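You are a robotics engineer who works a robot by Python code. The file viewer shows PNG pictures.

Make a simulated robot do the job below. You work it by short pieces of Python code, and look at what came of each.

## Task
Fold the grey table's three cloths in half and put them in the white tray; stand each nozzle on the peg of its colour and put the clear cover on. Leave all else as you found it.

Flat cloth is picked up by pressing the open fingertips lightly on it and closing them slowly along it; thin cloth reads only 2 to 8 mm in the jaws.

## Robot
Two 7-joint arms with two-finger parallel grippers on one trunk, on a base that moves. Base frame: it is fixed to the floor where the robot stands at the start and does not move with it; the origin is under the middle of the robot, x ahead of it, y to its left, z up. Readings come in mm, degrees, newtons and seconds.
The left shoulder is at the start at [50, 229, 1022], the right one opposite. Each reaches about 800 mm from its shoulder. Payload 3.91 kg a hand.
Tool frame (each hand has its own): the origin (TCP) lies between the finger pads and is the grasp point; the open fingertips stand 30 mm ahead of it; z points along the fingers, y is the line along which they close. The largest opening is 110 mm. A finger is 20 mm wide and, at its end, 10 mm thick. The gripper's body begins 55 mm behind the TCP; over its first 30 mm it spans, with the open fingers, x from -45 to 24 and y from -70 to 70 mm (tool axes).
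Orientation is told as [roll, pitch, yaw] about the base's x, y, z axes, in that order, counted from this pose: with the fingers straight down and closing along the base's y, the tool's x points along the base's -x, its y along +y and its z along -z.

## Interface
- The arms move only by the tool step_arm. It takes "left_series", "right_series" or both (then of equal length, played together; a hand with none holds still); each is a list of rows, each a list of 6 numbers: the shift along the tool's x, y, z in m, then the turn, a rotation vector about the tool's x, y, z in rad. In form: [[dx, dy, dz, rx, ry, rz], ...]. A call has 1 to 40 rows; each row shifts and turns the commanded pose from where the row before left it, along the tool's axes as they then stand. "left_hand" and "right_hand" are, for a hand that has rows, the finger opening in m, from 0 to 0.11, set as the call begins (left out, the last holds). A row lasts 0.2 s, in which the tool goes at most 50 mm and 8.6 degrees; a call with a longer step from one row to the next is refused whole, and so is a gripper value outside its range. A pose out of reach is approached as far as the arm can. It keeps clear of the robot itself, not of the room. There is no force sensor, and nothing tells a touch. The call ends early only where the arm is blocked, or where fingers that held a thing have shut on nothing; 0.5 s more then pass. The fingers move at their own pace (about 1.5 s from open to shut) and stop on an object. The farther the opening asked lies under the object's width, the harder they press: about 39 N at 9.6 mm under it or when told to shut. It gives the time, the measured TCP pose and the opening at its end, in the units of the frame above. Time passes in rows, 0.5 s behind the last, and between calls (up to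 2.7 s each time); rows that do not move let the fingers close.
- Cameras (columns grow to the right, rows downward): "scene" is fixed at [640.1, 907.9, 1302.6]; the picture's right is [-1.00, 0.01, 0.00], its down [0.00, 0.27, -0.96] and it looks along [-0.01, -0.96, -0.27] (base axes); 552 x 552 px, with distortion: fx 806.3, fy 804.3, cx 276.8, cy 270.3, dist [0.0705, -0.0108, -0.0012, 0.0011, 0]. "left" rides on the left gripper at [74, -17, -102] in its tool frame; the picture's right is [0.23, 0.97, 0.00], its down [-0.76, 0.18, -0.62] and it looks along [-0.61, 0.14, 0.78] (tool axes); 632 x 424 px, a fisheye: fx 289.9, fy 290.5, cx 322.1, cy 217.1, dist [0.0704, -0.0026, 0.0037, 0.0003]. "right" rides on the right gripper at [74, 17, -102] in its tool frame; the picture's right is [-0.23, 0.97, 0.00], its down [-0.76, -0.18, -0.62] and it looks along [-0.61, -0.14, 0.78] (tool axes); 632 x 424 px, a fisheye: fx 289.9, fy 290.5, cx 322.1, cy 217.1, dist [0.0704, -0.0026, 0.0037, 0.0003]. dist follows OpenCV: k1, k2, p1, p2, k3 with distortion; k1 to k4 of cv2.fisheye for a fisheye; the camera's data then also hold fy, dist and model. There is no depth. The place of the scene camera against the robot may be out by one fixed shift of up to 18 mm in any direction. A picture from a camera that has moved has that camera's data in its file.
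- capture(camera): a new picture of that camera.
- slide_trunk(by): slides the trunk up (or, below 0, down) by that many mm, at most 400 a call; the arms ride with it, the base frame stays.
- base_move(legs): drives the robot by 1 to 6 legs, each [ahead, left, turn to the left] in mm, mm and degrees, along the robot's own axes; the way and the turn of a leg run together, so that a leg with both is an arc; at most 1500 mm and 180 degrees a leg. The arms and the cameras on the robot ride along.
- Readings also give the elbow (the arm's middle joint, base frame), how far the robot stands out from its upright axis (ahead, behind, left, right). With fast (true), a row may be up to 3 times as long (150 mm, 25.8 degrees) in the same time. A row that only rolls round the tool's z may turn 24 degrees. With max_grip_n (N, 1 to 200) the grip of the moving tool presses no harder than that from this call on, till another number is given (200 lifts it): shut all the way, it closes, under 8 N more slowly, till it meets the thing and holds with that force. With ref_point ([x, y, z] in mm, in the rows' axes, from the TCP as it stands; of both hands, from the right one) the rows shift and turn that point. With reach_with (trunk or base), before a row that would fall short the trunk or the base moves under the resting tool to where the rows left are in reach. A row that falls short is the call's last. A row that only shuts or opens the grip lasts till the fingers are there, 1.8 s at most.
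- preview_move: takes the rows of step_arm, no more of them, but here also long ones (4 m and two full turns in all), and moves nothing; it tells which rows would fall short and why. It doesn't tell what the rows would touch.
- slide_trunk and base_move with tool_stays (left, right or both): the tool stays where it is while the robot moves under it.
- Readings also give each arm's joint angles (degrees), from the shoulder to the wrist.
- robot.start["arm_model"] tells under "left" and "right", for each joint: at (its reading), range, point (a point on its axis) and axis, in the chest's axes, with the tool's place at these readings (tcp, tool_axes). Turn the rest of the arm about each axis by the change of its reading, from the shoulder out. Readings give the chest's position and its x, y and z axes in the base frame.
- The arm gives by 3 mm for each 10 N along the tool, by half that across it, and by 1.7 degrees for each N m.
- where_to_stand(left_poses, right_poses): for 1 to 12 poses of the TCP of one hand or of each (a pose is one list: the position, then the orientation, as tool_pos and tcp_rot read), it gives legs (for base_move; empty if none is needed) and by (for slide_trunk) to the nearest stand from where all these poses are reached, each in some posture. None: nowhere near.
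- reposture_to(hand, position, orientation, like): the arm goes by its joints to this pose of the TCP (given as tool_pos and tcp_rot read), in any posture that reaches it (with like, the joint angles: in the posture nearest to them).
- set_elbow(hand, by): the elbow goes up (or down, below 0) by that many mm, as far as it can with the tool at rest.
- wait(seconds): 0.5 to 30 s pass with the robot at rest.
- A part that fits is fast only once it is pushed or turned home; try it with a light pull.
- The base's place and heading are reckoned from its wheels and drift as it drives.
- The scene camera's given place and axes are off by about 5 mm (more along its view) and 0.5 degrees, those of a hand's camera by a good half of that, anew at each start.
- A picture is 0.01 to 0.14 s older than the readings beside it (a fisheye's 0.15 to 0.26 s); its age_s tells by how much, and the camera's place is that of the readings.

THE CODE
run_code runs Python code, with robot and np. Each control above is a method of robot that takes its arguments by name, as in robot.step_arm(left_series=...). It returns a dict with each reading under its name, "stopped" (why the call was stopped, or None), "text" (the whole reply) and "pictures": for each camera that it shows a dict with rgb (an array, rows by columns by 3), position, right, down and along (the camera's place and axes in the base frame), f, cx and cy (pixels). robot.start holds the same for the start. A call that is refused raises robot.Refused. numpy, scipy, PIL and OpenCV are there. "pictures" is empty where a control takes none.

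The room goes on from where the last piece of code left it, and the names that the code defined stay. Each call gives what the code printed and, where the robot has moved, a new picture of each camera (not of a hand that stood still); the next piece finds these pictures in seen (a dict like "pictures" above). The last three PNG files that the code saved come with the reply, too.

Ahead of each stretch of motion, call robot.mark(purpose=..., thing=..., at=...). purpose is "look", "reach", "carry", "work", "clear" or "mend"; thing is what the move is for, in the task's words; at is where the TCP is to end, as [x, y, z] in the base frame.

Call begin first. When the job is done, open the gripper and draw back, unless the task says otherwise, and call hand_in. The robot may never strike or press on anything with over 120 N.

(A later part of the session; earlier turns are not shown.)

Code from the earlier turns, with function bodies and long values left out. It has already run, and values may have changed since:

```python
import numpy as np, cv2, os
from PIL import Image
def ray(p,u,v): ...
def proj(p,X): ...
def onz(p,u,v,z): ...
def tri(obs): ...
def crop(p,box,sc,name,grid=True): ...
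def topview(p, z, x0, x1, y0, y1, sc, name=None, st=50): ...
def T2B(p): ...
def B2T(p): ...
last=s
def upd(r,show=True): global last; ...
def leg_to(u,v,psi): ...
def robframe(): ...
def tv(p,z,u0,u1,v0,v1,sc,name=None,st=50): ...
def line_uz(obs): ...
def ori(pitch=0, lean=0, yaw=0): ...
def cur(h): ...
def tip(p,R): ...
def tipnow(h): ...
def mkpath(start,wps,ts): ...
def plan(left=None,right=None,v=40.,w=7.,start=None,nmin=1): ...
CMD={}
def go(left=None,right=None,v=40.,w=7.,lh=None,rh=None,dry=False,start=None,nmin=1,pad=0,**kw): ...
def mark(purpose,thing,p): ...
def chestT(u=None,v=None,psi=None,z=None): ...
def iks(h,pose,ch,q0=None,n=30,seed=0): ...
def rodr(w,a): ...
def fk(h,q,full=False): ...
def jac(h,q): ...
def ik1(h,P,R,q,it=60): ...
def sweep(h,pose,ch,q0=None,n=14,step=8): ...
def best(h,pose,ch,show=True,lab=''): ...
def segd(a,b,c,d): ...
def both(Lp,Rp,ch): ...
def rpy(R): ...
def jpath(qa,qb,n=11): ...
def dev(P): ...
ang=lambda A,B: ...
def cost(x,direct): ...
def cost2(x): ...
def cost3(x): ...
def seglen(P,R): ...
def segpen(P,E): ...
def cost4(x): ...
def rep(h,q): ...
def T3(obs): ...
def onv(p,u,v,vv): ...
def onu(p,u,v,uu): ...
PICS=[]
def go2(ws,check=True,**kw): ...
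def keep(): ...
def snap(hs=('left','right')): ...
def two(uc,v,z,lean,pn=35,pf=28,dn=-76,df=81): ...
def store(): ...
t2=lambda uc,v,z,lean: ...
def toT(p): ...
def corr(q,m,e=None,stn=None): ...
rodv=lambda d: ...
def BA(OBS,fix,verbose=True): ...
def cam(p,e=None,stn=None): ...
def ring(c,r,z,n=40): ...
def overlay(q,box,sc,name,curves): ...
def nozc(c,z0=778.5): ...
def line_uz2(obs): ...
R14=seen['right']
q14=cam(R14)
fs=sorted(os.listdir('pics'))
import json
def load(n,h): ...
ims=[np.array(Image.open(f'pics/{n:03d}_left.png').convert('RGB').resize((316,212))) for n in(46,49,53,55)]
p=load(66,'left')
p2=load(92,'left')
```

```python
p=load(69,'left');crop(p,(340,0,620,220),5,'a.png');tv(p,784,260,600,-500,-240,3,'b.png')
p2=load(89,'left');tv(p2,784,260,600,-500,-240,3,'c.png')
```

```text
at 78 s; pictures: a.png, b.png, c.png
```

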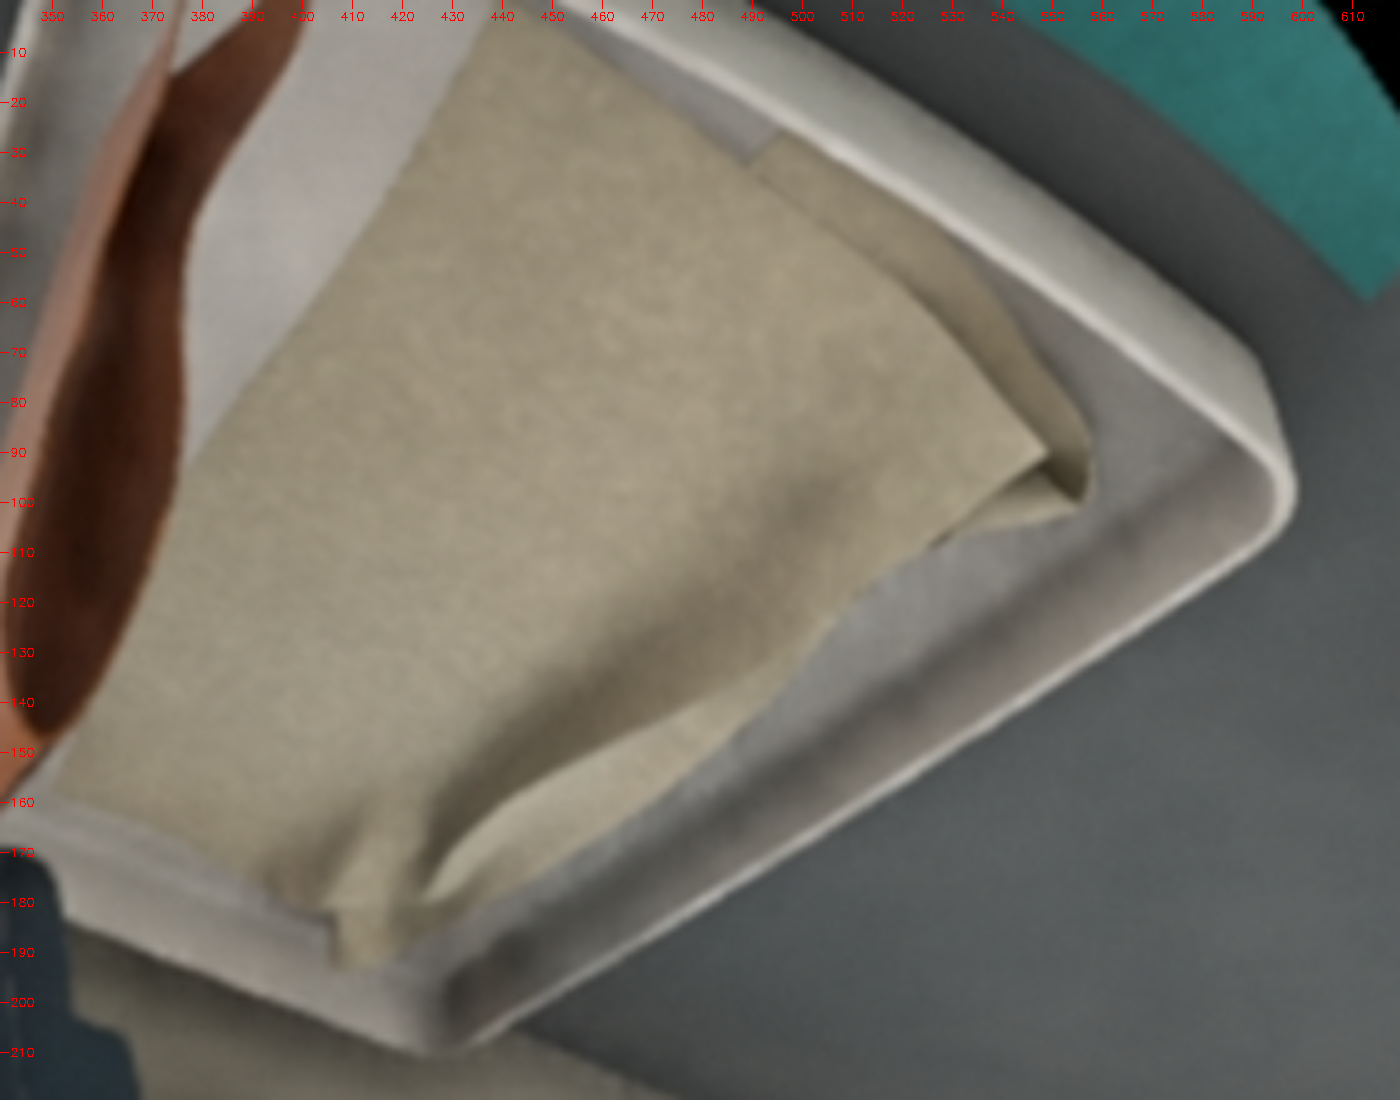

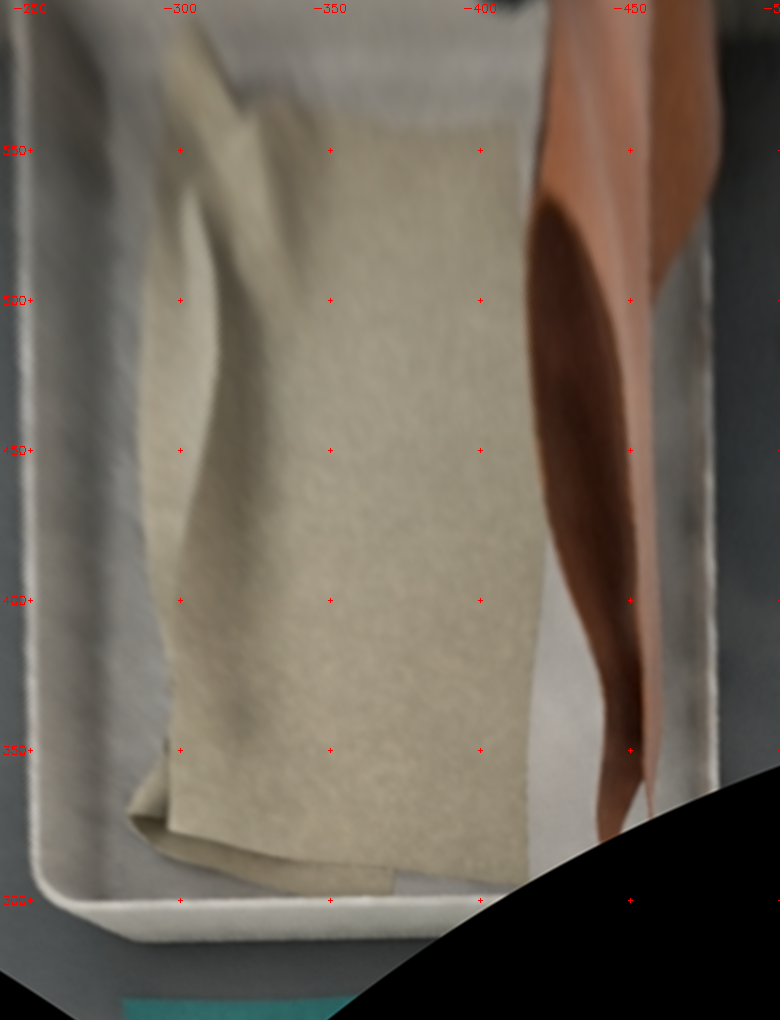

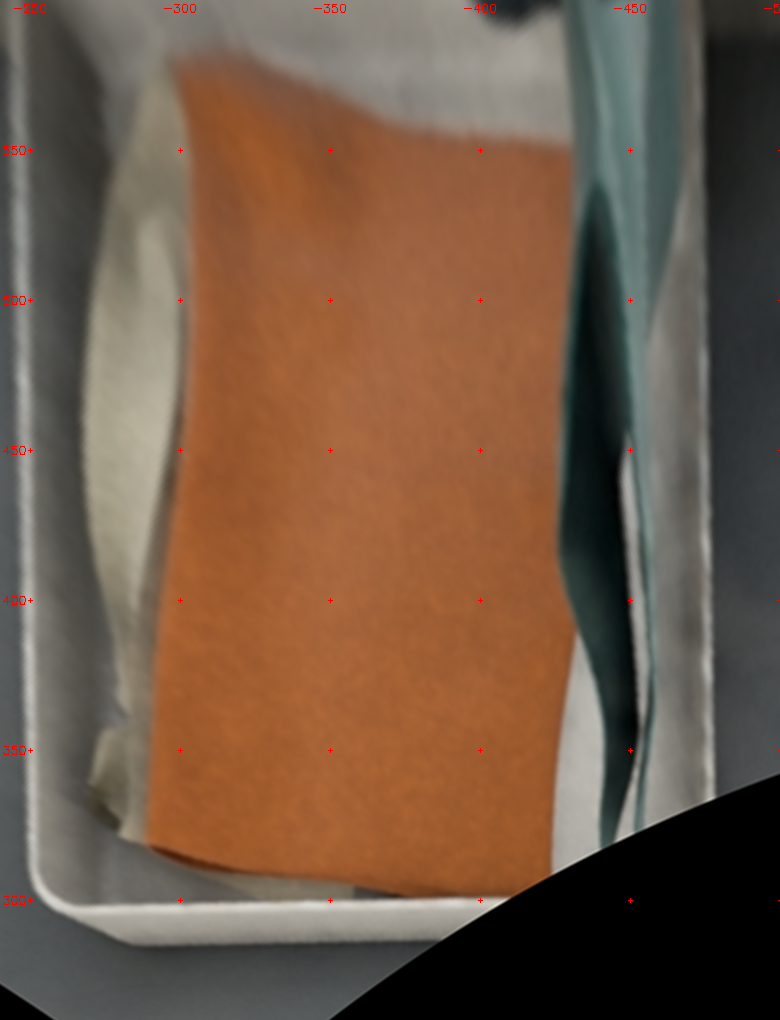

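```python
for uv,z in [((488,5),784),((488,15),784),((508,3),784),((526,16),784),((460,2),809),((420,7.5),809),((450,6),785),((470,11),785),((488,15),786)]: print(uv,onz(q14,*uv,z))
Rw=[tip([300,-400,870],ori(2,0,-65)),tip([285,-352,826],ori(0,0,-90))]
rows,_=plan(None,Rw);t=robot.preview_move(**rows)['text'];print(t)
if 'every row' in t:
    mark('mend','cream cloth',tip([285,-382,783],ori(0,0,-90))[0]);go(None,Rw,w=8)
```

```text
(488, 5) [ 295.6 -359.9  784. ]
(488, 15) [ 304.5 -359.9  784. ]
(508, 3) [ 294.4 -339.4  784. ]
(526, 16) [ 306.5 -319.4  784. ]
(460, 2) [ 288.6 -398.1  809. ]
(420, 7.5) [ 289.9 -430.7  809. ]
(450, 6) [ 294.2 -396.5  785. ]
(470, 11) [ 299.8 -378.   785. ]
(488, 15) [ 304.1 -361.   786. ]
every row is in reach
t 82.0 stopped None base [312.3, -663.0, 28.0] chest [312.9, -661.3, 1026.3]
  left T [ 161.3 -299.6  944.3] rot [-0.1, -15.0, -11.7] w 15.6 q [114.3, 16.5, -98.5, 100.9, -77.5, 73.5, -136.2] elb [ -43.3  -28.5 1148.9]
  right T [ 285.8 -351.6  855.9] rot [0.2, -0.1, -82.0] w 15.6 q [91.5, 26.9, -88.7, 81.4, -89.2, 92.2, -15.4] elb [ 186.4 -635.2 1034. ]
   err right [ 0.8  0.4 -0.1] [-0.1 -0.2  0. ] tip [ 286.  -351.7  825.9]
at 82 s; pictures: scene, right
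```

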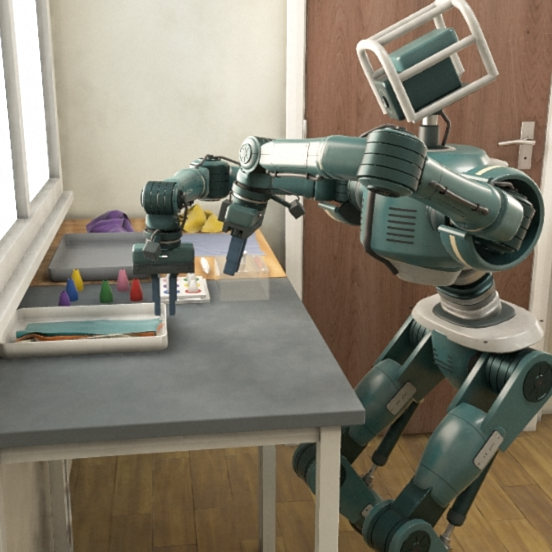

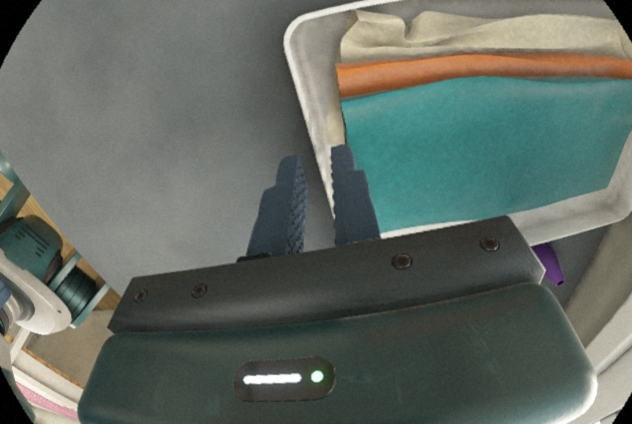

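```python
store();R15=seen['right'];q15=cam(R15)
def rect(u0,u1,v0,v1,z): return np.array([[u0,v0,z],[u1,v0,z],[u1,v1,z],[u0,v1,z],[u0,v0,z]])
overlay(q15,(270,0,420,200),6,'a.png',[(rect(293.8,303.8,-342,-362,783),(255,0,0))])
topview(q15,783,270,380,-400,-260,7,'b.png',st=10)
print(onz(q15,290,50,809),onz(q15,320,150,809))
```

```text
[ 285.6 -294.7  809. ] [ 287.2 -352.1  809. ]
at 82 s; pictures: a.png, b.png
```

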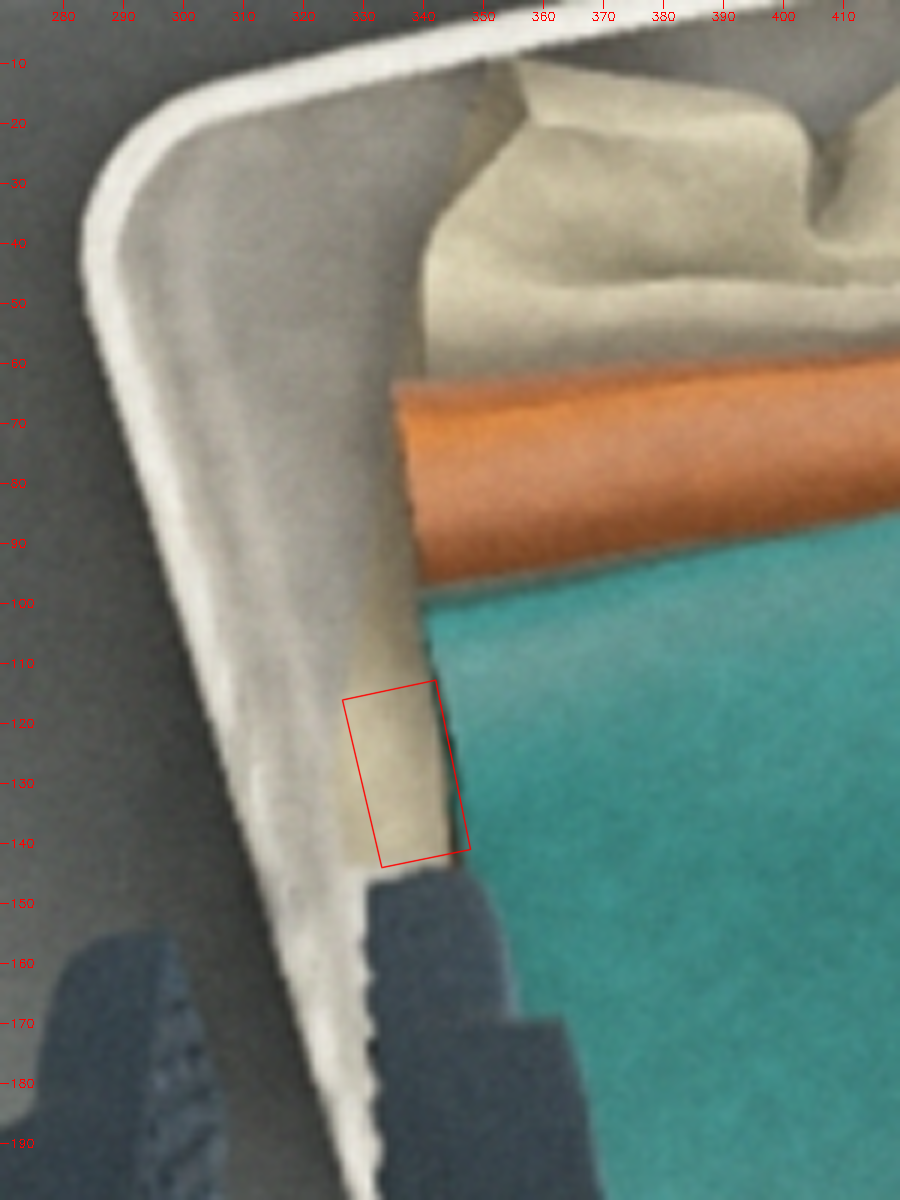

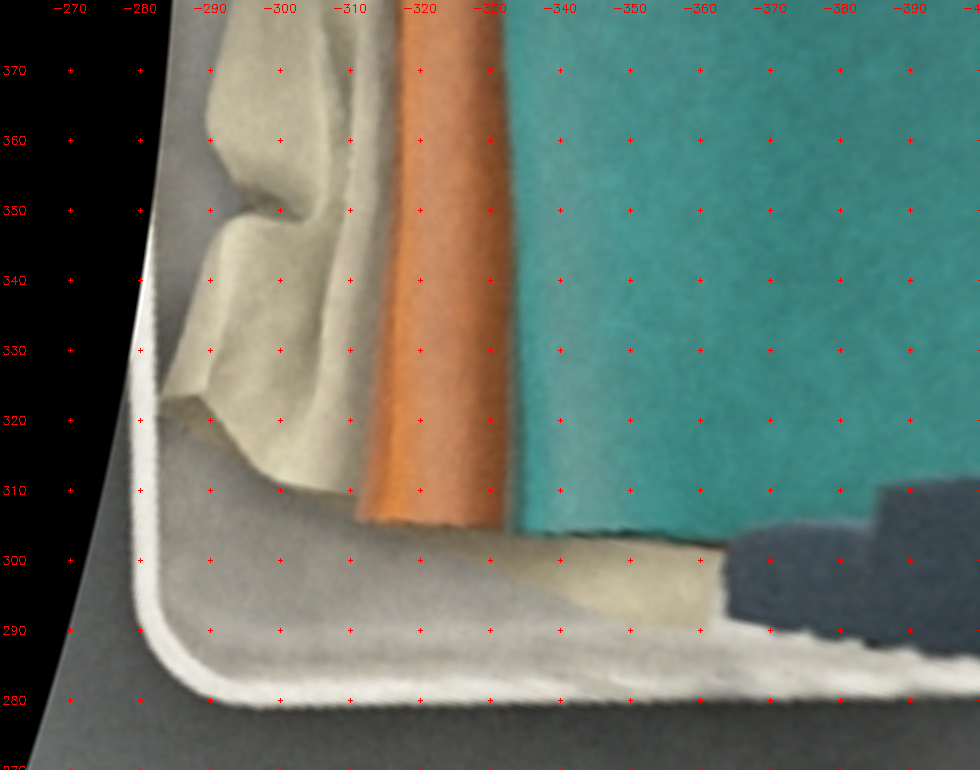

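```python
RM=ori(0,0,-90)
go(None,[tip([283,-350.5,810],RM),tip([283,-350.5,781.5],RM)],v=14,start=dict(CMD))
```

```text
t 83.4 stopped None base [312.3, -663.0, 28.0] chest [312.4, -661.5, 1026.5]
  left T [ 160.6 -299.9  944.9] rot [-0.1, -15.0, -11.7] w 15.6 q [114.3, 16.5, -98.6, 100.9, -77.6, 73.5, -136.2] elb [ -43.3  -28.5 1148.9]
  right T [ 283.6 -350.   815.7] rot [0.4, 0.1, -82.0] w 15.6 q [87.7, 26.8, -90.4, 81.8, -92.2, 88.1, -15.0] elb [ 186.4 -635.2 1014.9]
   err right [0.6 0.5 4.2] [ 0.1 -0.4 -0. ] tip [ 283.8 -349.9  785.7]
at 84 s; pictures: scene, right
```

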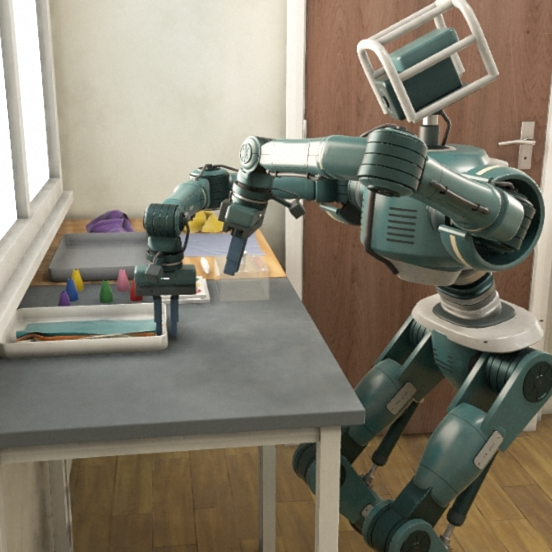

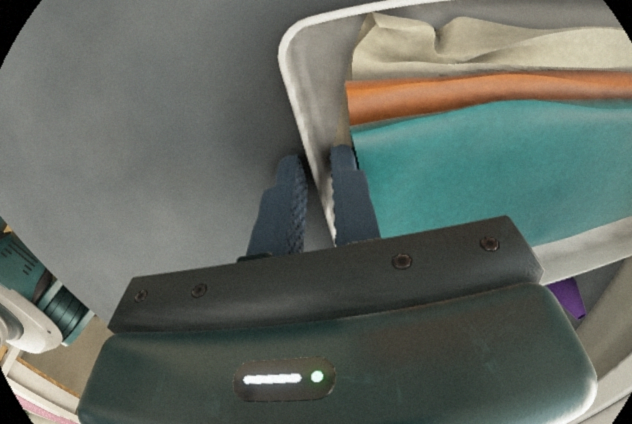

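```python
store()
go(None,[tip([283.4,-355,783.5],RM),tip([284,-381,783.5],RM)],v=6,start=dict(CMD))
```

```text
t 85.3 stopped None base [312.3, -663.0, 28.0] chest [312.6, -661.3, 1026.3]
  left T [ 160.9 -299.7  944.8] rot [-0.1, -15.0, -11.7] w 15.6 q [114.3, 16.5, -98.5, 100.9, -77.5, 73.5, -136.2] elb [ -43.3  -28.5 1148.9]
  right T [ 285.  -380.   815.7] rot [0.2, 0.2, -82.0] w 15.6 q [87.5, 32.2, -90.2, 86.2, -92.0, 88.1, -16.0] elb [ 183.5 -664.  1015.2]
   err right [1.  1.  2.2] [ 0.2 -0.2 -0. ] tip [ 285.1 -379.9  785.7]
at 85 s; pictures: scene, right
```

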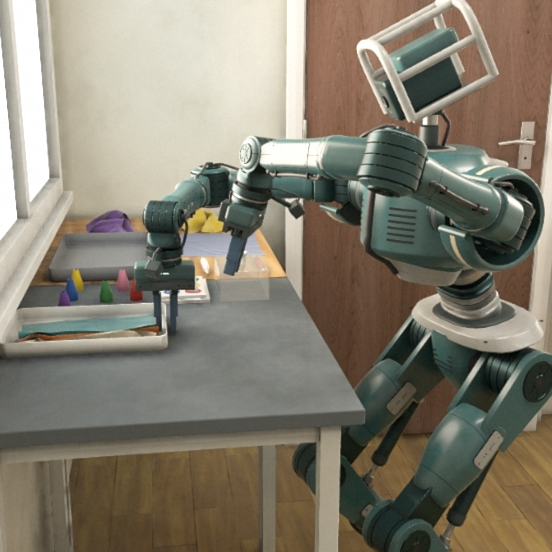

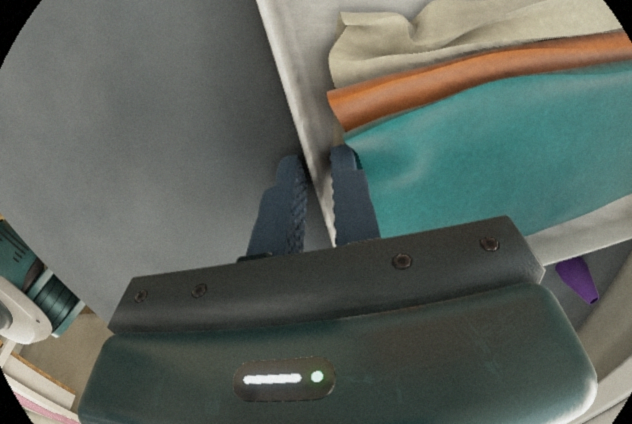

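```python
store();R16=seen['right'];q16=cam(R16);q16a=cam(PICS[-3][1] if PICS[-3][0]=='right' else PICS[-4][1])
a=topview(q16a,790,260,580,-490,-270,3,'a.png',st=20);b=topview(q16,790,260,580,-490,-270,3,'b.png',st=20)
Image.fromarray(np.hstack([np.array(Image.open('a.png')),np.array(Image.open('b.png'))])).save('a.png')
crop(R16,(280,0,480,240),5,'b.png');crop(seen['scene'],(0,280,200,370),7,'c.png')
```

```text
at 85 s; pictures: a.png, b.png, c.png
```

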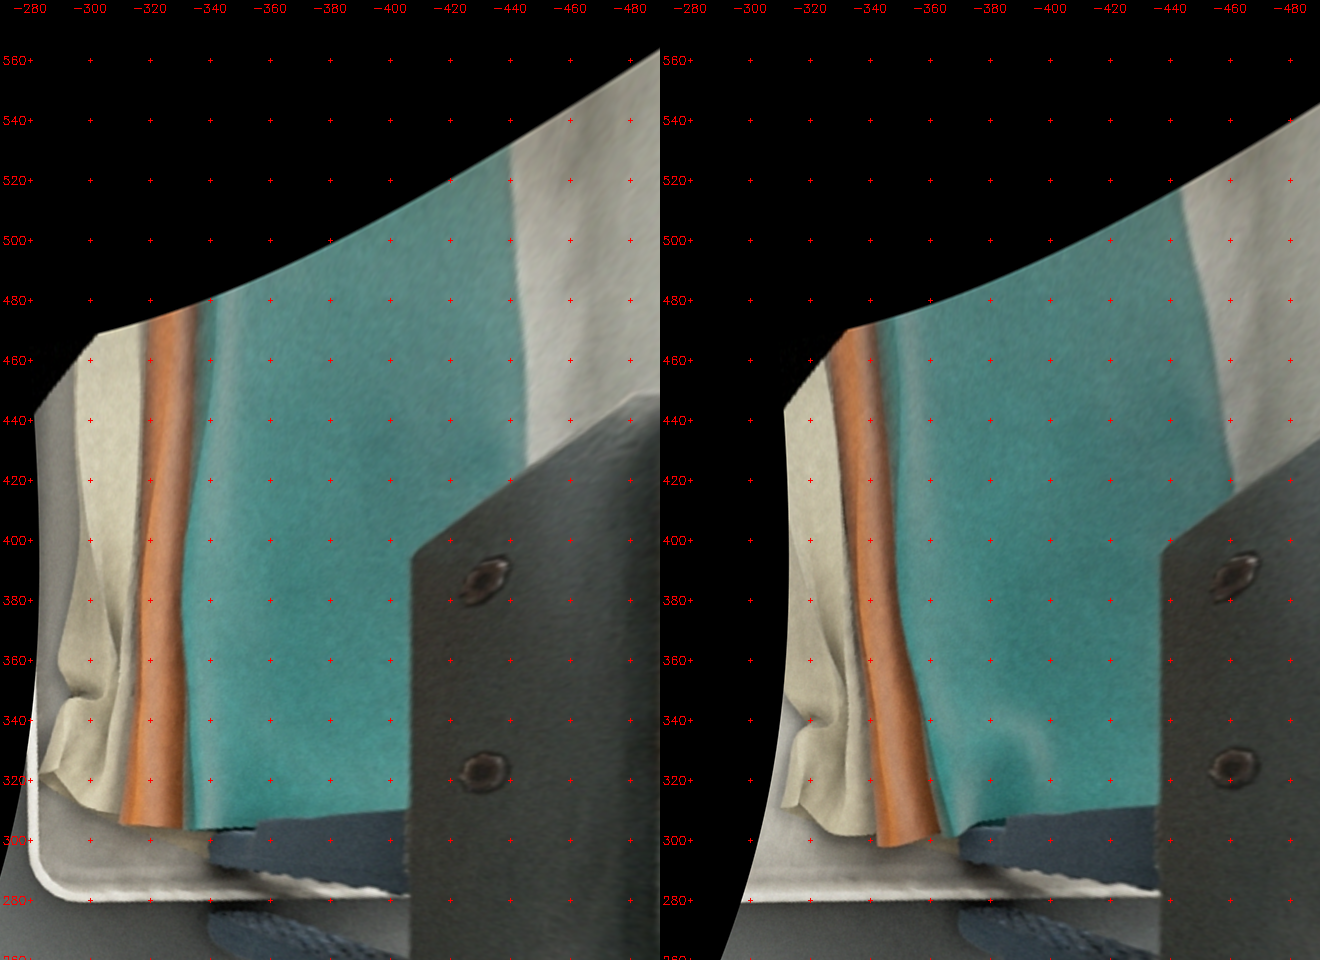

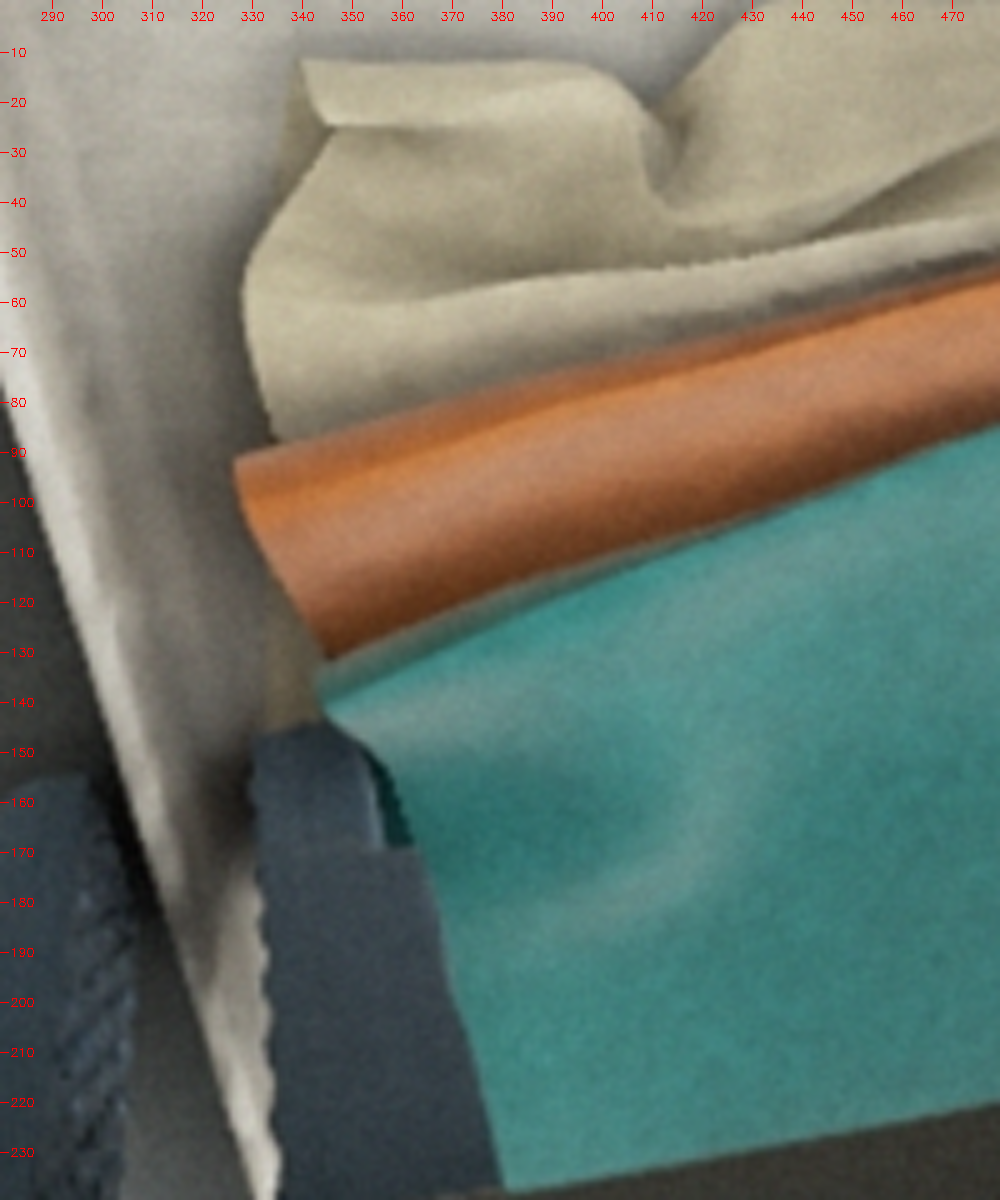

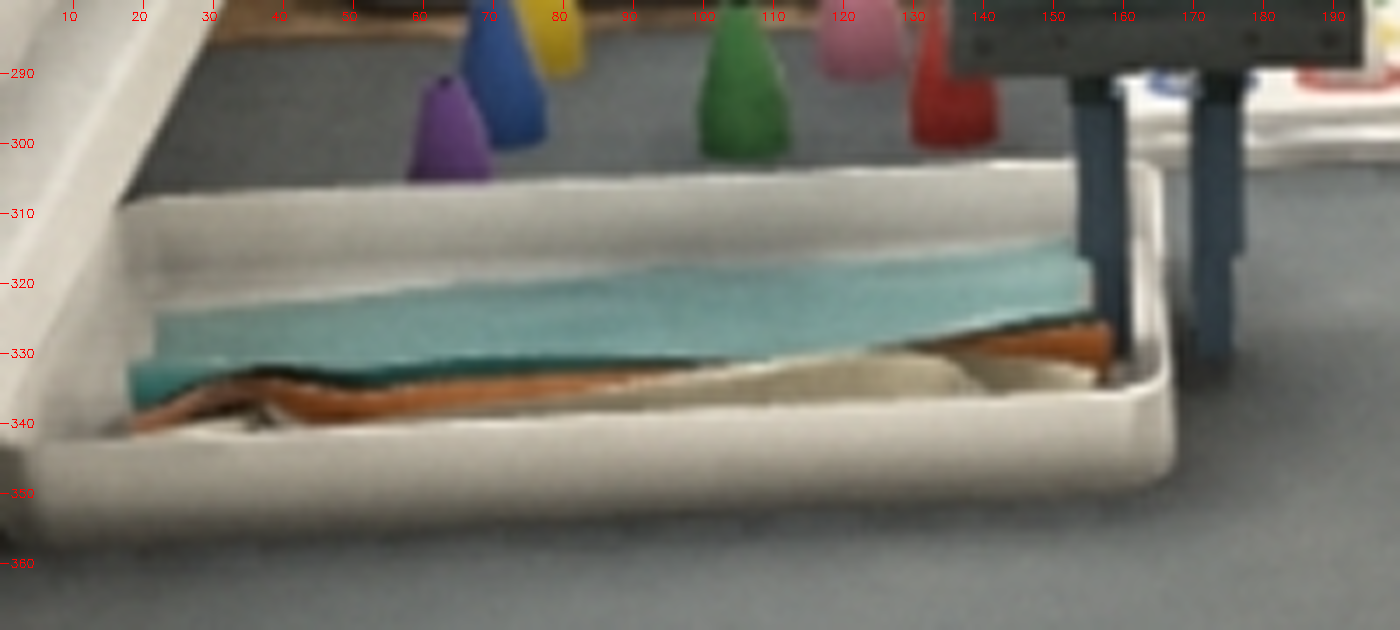

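```python
RP=ori(-42,0,-90);LP=ori(30)
Lw=[tip([172,-294,915],ori(16,0,-18)),tip([185,-290,910],ori(19,0,-14)),tip([250,-293,872],ori(26,0,-4)),tip([327,-295,828],LP)]
Rw=[tip([284,-379,789],ori(-2,0,-90)),tip([284,-377,793.5],ori(-22,0,-90)),tip([284,-375.6,796],RP),tip([284,-375.6,790],RP)]
st={'right':CMD['right']}
rows,ps=plan(Lw,Rw,25,6,st);t=robot.preview_move(**rows)['text'];print(t)
def boxpts(pose,w):
    P,R=pose;g=lambda xs,ys,zs:np.array([[x,y,z] for x in np.linspace(*xs) for y in np.linspace(*ys) for z in np.linspace(*zs)])
    A=np.vstack([g((-26,26,4),(-70,70,9),(-55,-115,5)),g((-45,-26,2),(-28,28,4),(-55,-115,5)),g((58,90,3),(-33,33,4),(-86,-120,3)),g((-42,42,4),(-42,42,4),(-115,-235,6)),g((-10,10,3),(w/2,w/2+15,2),(30,-55,8)),g((-10,10,3),(-w/2,-w/2-15,2),(30,-55,8))])
    return P+A@R.T
print([round(np.linalg.norm(boxpts(a,56)[:,None]-boxpts(b,16)[None],axis=2).min()) for a,b in zip(ps['left'],ps['right'])])
print([round((b[0]+30*b[1][:,2])[2]-10*abs(b[1][2,0]),1) for b in ps['right']])
```

```text
every row is in reach
[52, 50, 51, 57, 63, 67, 63, 60, 44, 28, 24, 23, 22, 22]
[np.float64(783.5), np.float64(788.7), np.float64(789.2), np.float64(789.5), np.float64(789.7), np.float64(789.8), np.float64(789.9), np.float64(789.9), np.float64(789.7), np.float64(788.6), np.float64(787.0), np.float64(785.2), np.float64(784.0), np.float64(783.3)]
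at 85 s; pictures: scene
```

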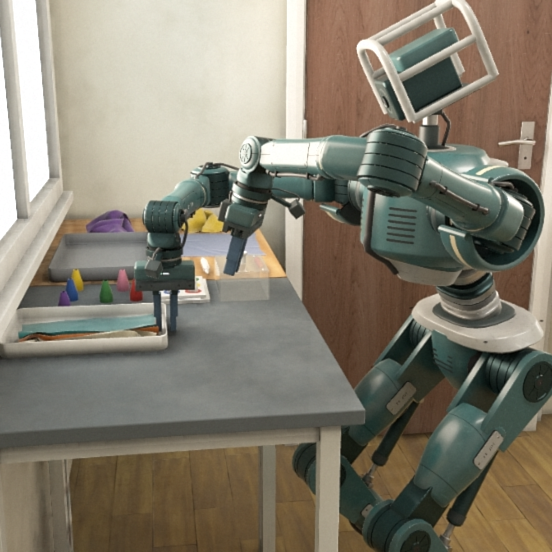

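```python
mark('mend','cream cloth',tip([327,-262,790],LP)[0])
go(Lw,Rw,v=25,w=6,start=st,lh=56)
```

```text
t 89.0 stopped None base [312.3, -663.0, 28.0] chest [312.7, -661.4, 1026.3]
  left T [ 313.7 -295.   854.3] rot [-0.1, -29.9, 8.0] w 55.7 q [101.6, 2.2, -108.2, 74.1, -99.3, 58.3, -121.8] elb [   8.7  -89.1 1083.1]
  right T [ 285.1 -395.4  814.6] rot [0.2, 42.1, -82.1] w 15.6 q [69.4, 54.6, -75.5, 99.3, -80.0, 52.5, -34.2] elb [ 132.3 -782.2  961.9]
   err left [ 1.7 -0.   0.3] [-0.1  0.1 -0. ] tip [ 328.6 -295.1  828.3]
   err right [1.1 0.2 2.3] [ 0.1 -0.1 -0.2] tip [ 285.3 -375.3  792.3]
at 89 s; pictures: scene, right, left
```

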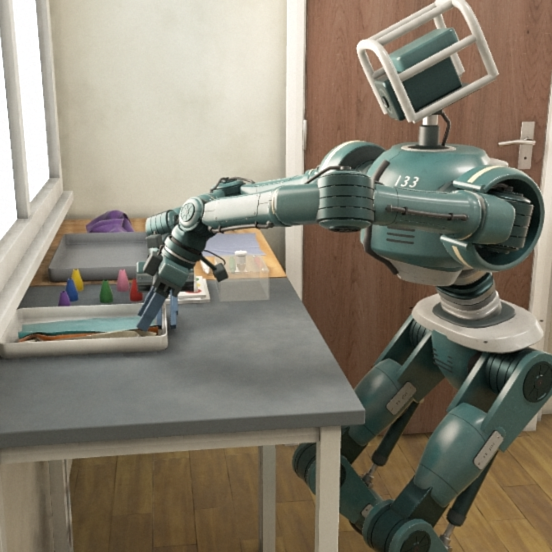

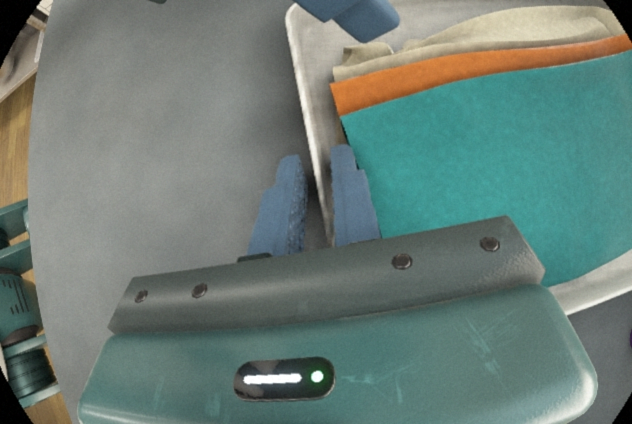

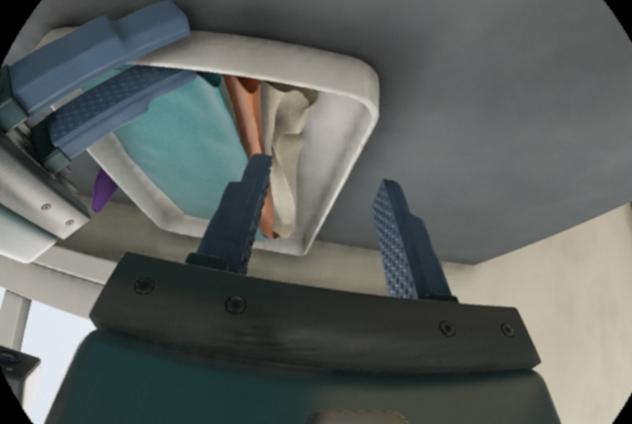

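```python
store();R17,L17=seen['right'],seen['left'];q17=cam(R17)
def fing(h,sg,dz=0):
    P,R=cur(h);w=last[h+'_gripper_width']/2
    return np.array([P+R@np.array([x,sg*y,30]) for x,y in[(10,w),(10,w+10),(-10,w+10),(-10,w),(10,w)]])+[0,0,dz]
overlay(q17,(280,0,480,180),6,'a.png',[(fing('left',-1),(255,0,0)),(fing('left',-1,-38),(0,255,0))])
overlay(toT(L17),(170,50,370,260),5,'b.png',[(fing('left',-1),(255,0,0)),(fing('left',-1,-38),(0,255,0))])
print(fing('left',-1))
```

```text
[[ 320.  -322.9  823.4]
 [ 319.9 -332.9  823.4]
 [ 337.3 -332.9  833.3]
 [ 337.3 -322.9  833.3]
 [ 320.  -322.9  823.4]]
at 89 s; pictures: a.png, b.png
```

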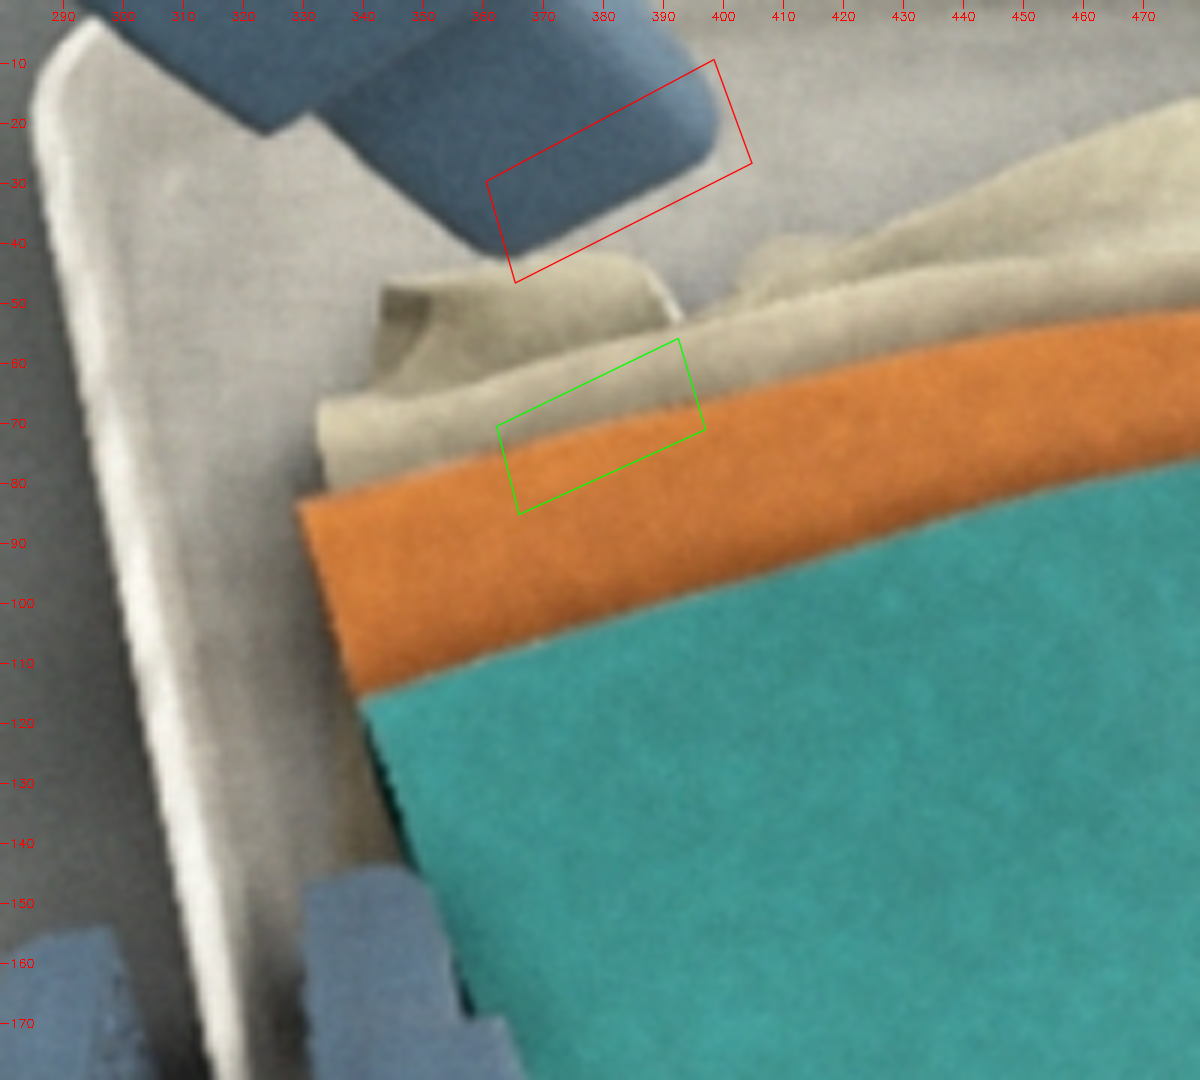

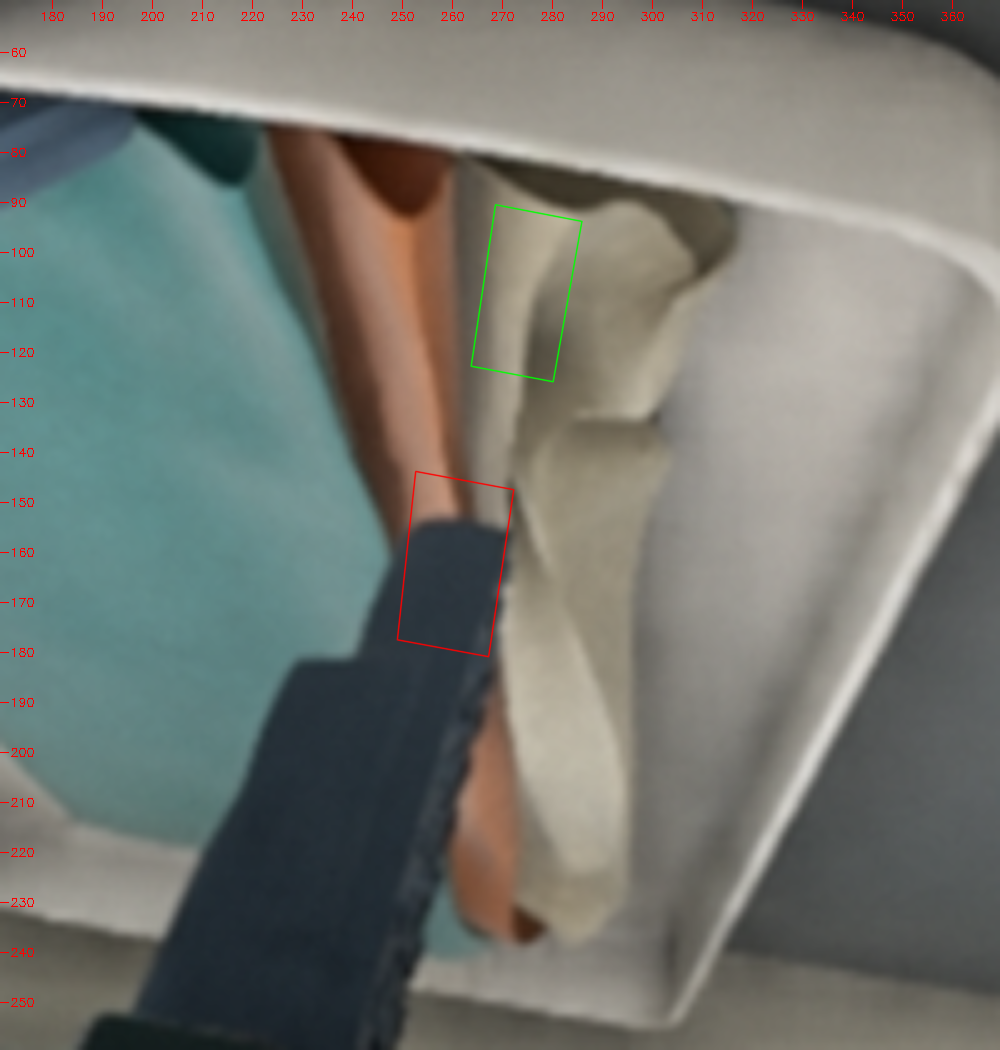

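```python
go([tip([325.5,-295,789],LP)],None,v=12,start={'left':CMD['left']})
```

```text
t 90.5 stopped None base [312.3, -663.0, 28.0] chest [312.6, -661.4, 1026.3]
  left T [ 311.5 -295.3  814.5] rot [-0.1, -29.9, 8.0] w 55.7 q [98.1, 1.7, -110.7, 74.0, -103.1, 55.2, -119.1] elb [  12.4  -91.6 1062.9]
  right T [ 285.1 -395.4  814.6] rot [0.2, 42.1, -82.1] w 15.6 q [69.4, 54.6, -75.5, 99.3, -80.0, 52.5, -34.2] elb [ 132.3 -782.2  961.9]
   err left [ 1.  -0.3 -0.5] [-0.1  0.1 -0. ] tip [ 326.5 -295.4  788.5]
at 91 s; pictures: scene, left
```

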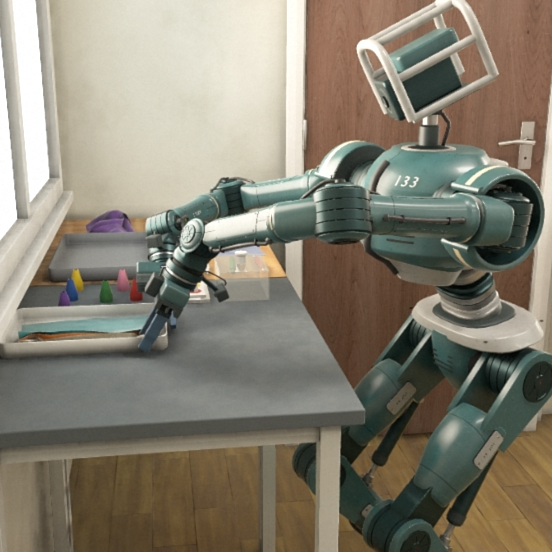

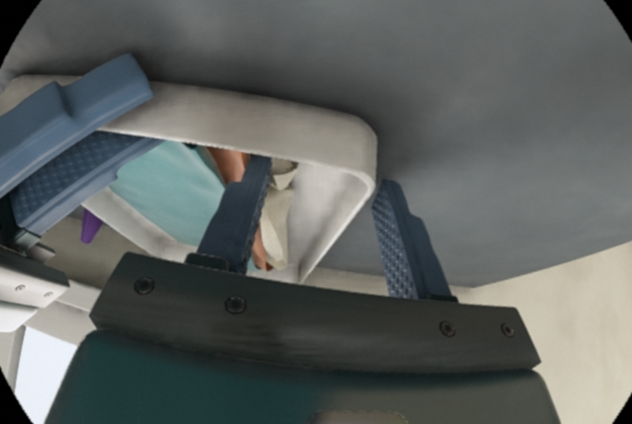

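```python
go([tip([325.5,-295,786.3],LP)],None,v=12,start={'left':CMD['left']})
o=snap(('right',));R18=o['right'];crop(R18,(280,0,480,180),6,'a.png')
```

```text
t 91.1 stopped None base [312.3, -663.0, 28.0] chest [312.5, -661.4, 1026.4]
  left T [ 311.9 -295.1  813.3] rot [-0.2, -30.0, 8.1] w 55.7 q [97.9, 1.7, -110.8, 74.0, -103.3, 55.0, -119.0] elb [  12.5  -90.5 1062. ]
  right T [ 285.  -395.4  814.6] rot [0.2, 42.1, -82.1] w 15.6 q [69.4, 54.6, -75.6, 99.3, -80.0, 52.5, -34.2] elb [ 132.3 -782.2  961.9]
   err left [ 1.4 -0.1  1. ] [-0.2 -0.  -0. ] tip [ 326.9 -295.2  787.3]
at 91 s; pictures: scene, a.png
```

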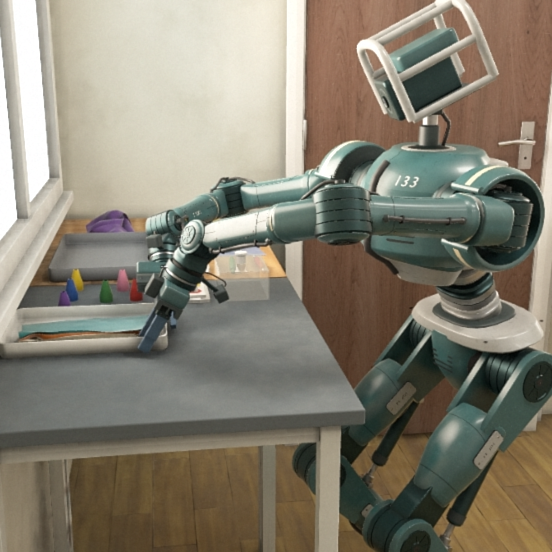

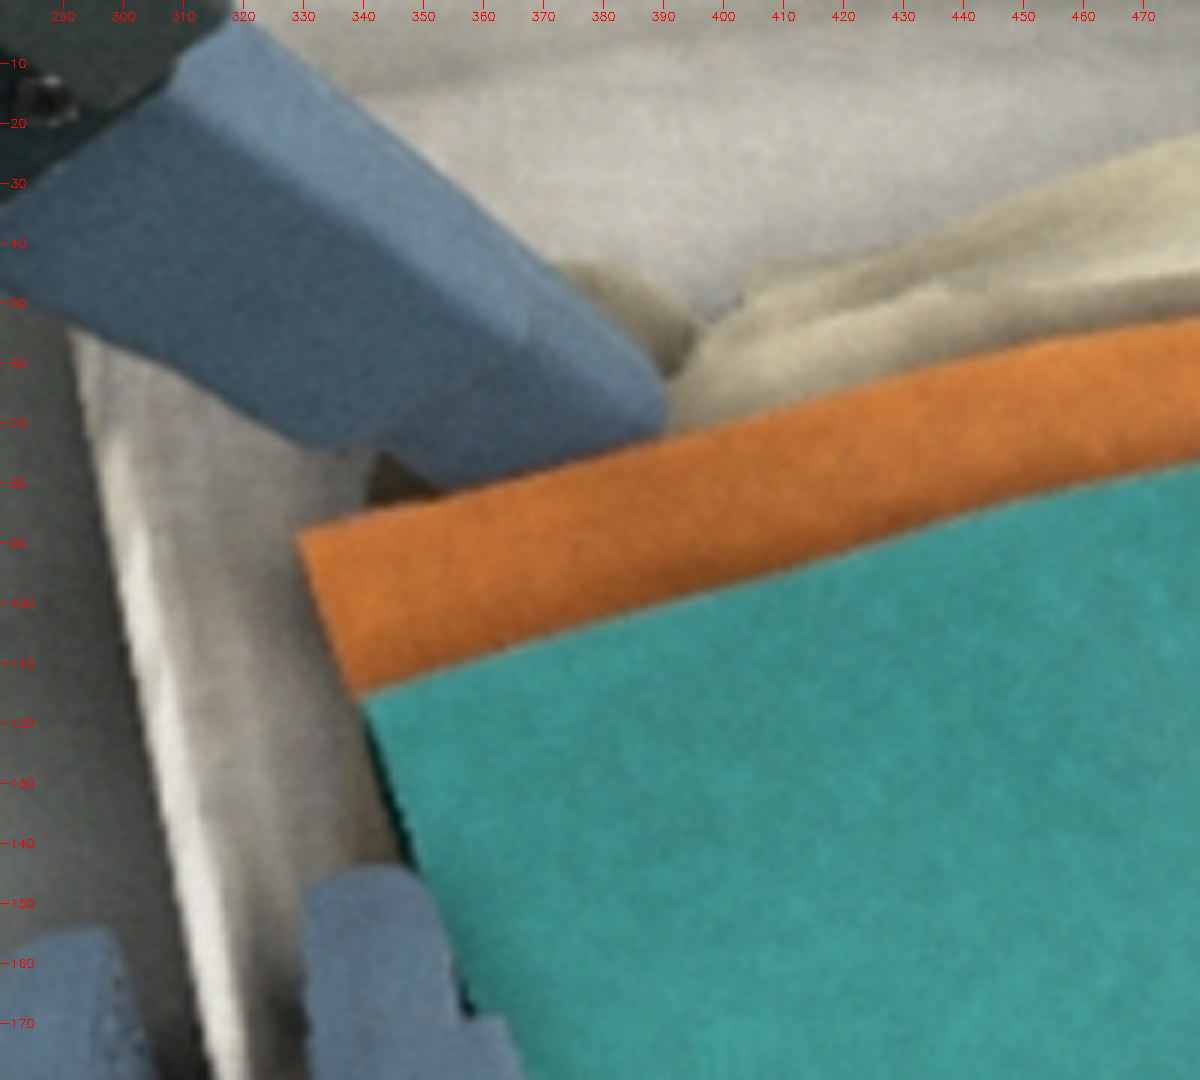

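```python
go([tip([325.5,-264,786.3],LP)],None,v=6,start={'left':CMD['left']})
o=snap(('right',));R19=o['right'];crop(R19,(280,0,480,180),6,'a.png')
topview(cam(R18),795,260,580,-490,-270,3,'b.png',st=20);topview(cam(R19),795,260,580,-490,-270,3,'c.png',st=20)
Image.fromarray(np.hstack([np.array(Image.open('b.png')),np.array(Image.open('c.png'))])).save('b.png');os.remove('c.png')
```

```text
t 92.8 stopped None base [312.3, -663.0, 28.0] chest [312.5, -661.4, 1026.3]
  left T [ 311.7 -264.5  813.3] rot [-0.4, -29.9, 8.1] w 55.9 q [98.0, 6.1, -111.0, 75.8, -103.0, 53.8, -121.6] elb [   4.6  -68.3 1062. ]
  right T [ 285.1 -395.   814.6] rot [0.2, 42.2, -82.1] w 15.6 q [69.4, 54.6, -75.5, 99.3, -79.9, 52.4, -34.3] elb [ 132.3 -782.2  961.9]
   err left [ 1.2 -0.5  1. ] [-0.3  0.1 -0.1] tip [ 326.7 -264.6  787.3]
at 93 s; pictures: scene, left, a.png, b.png
```

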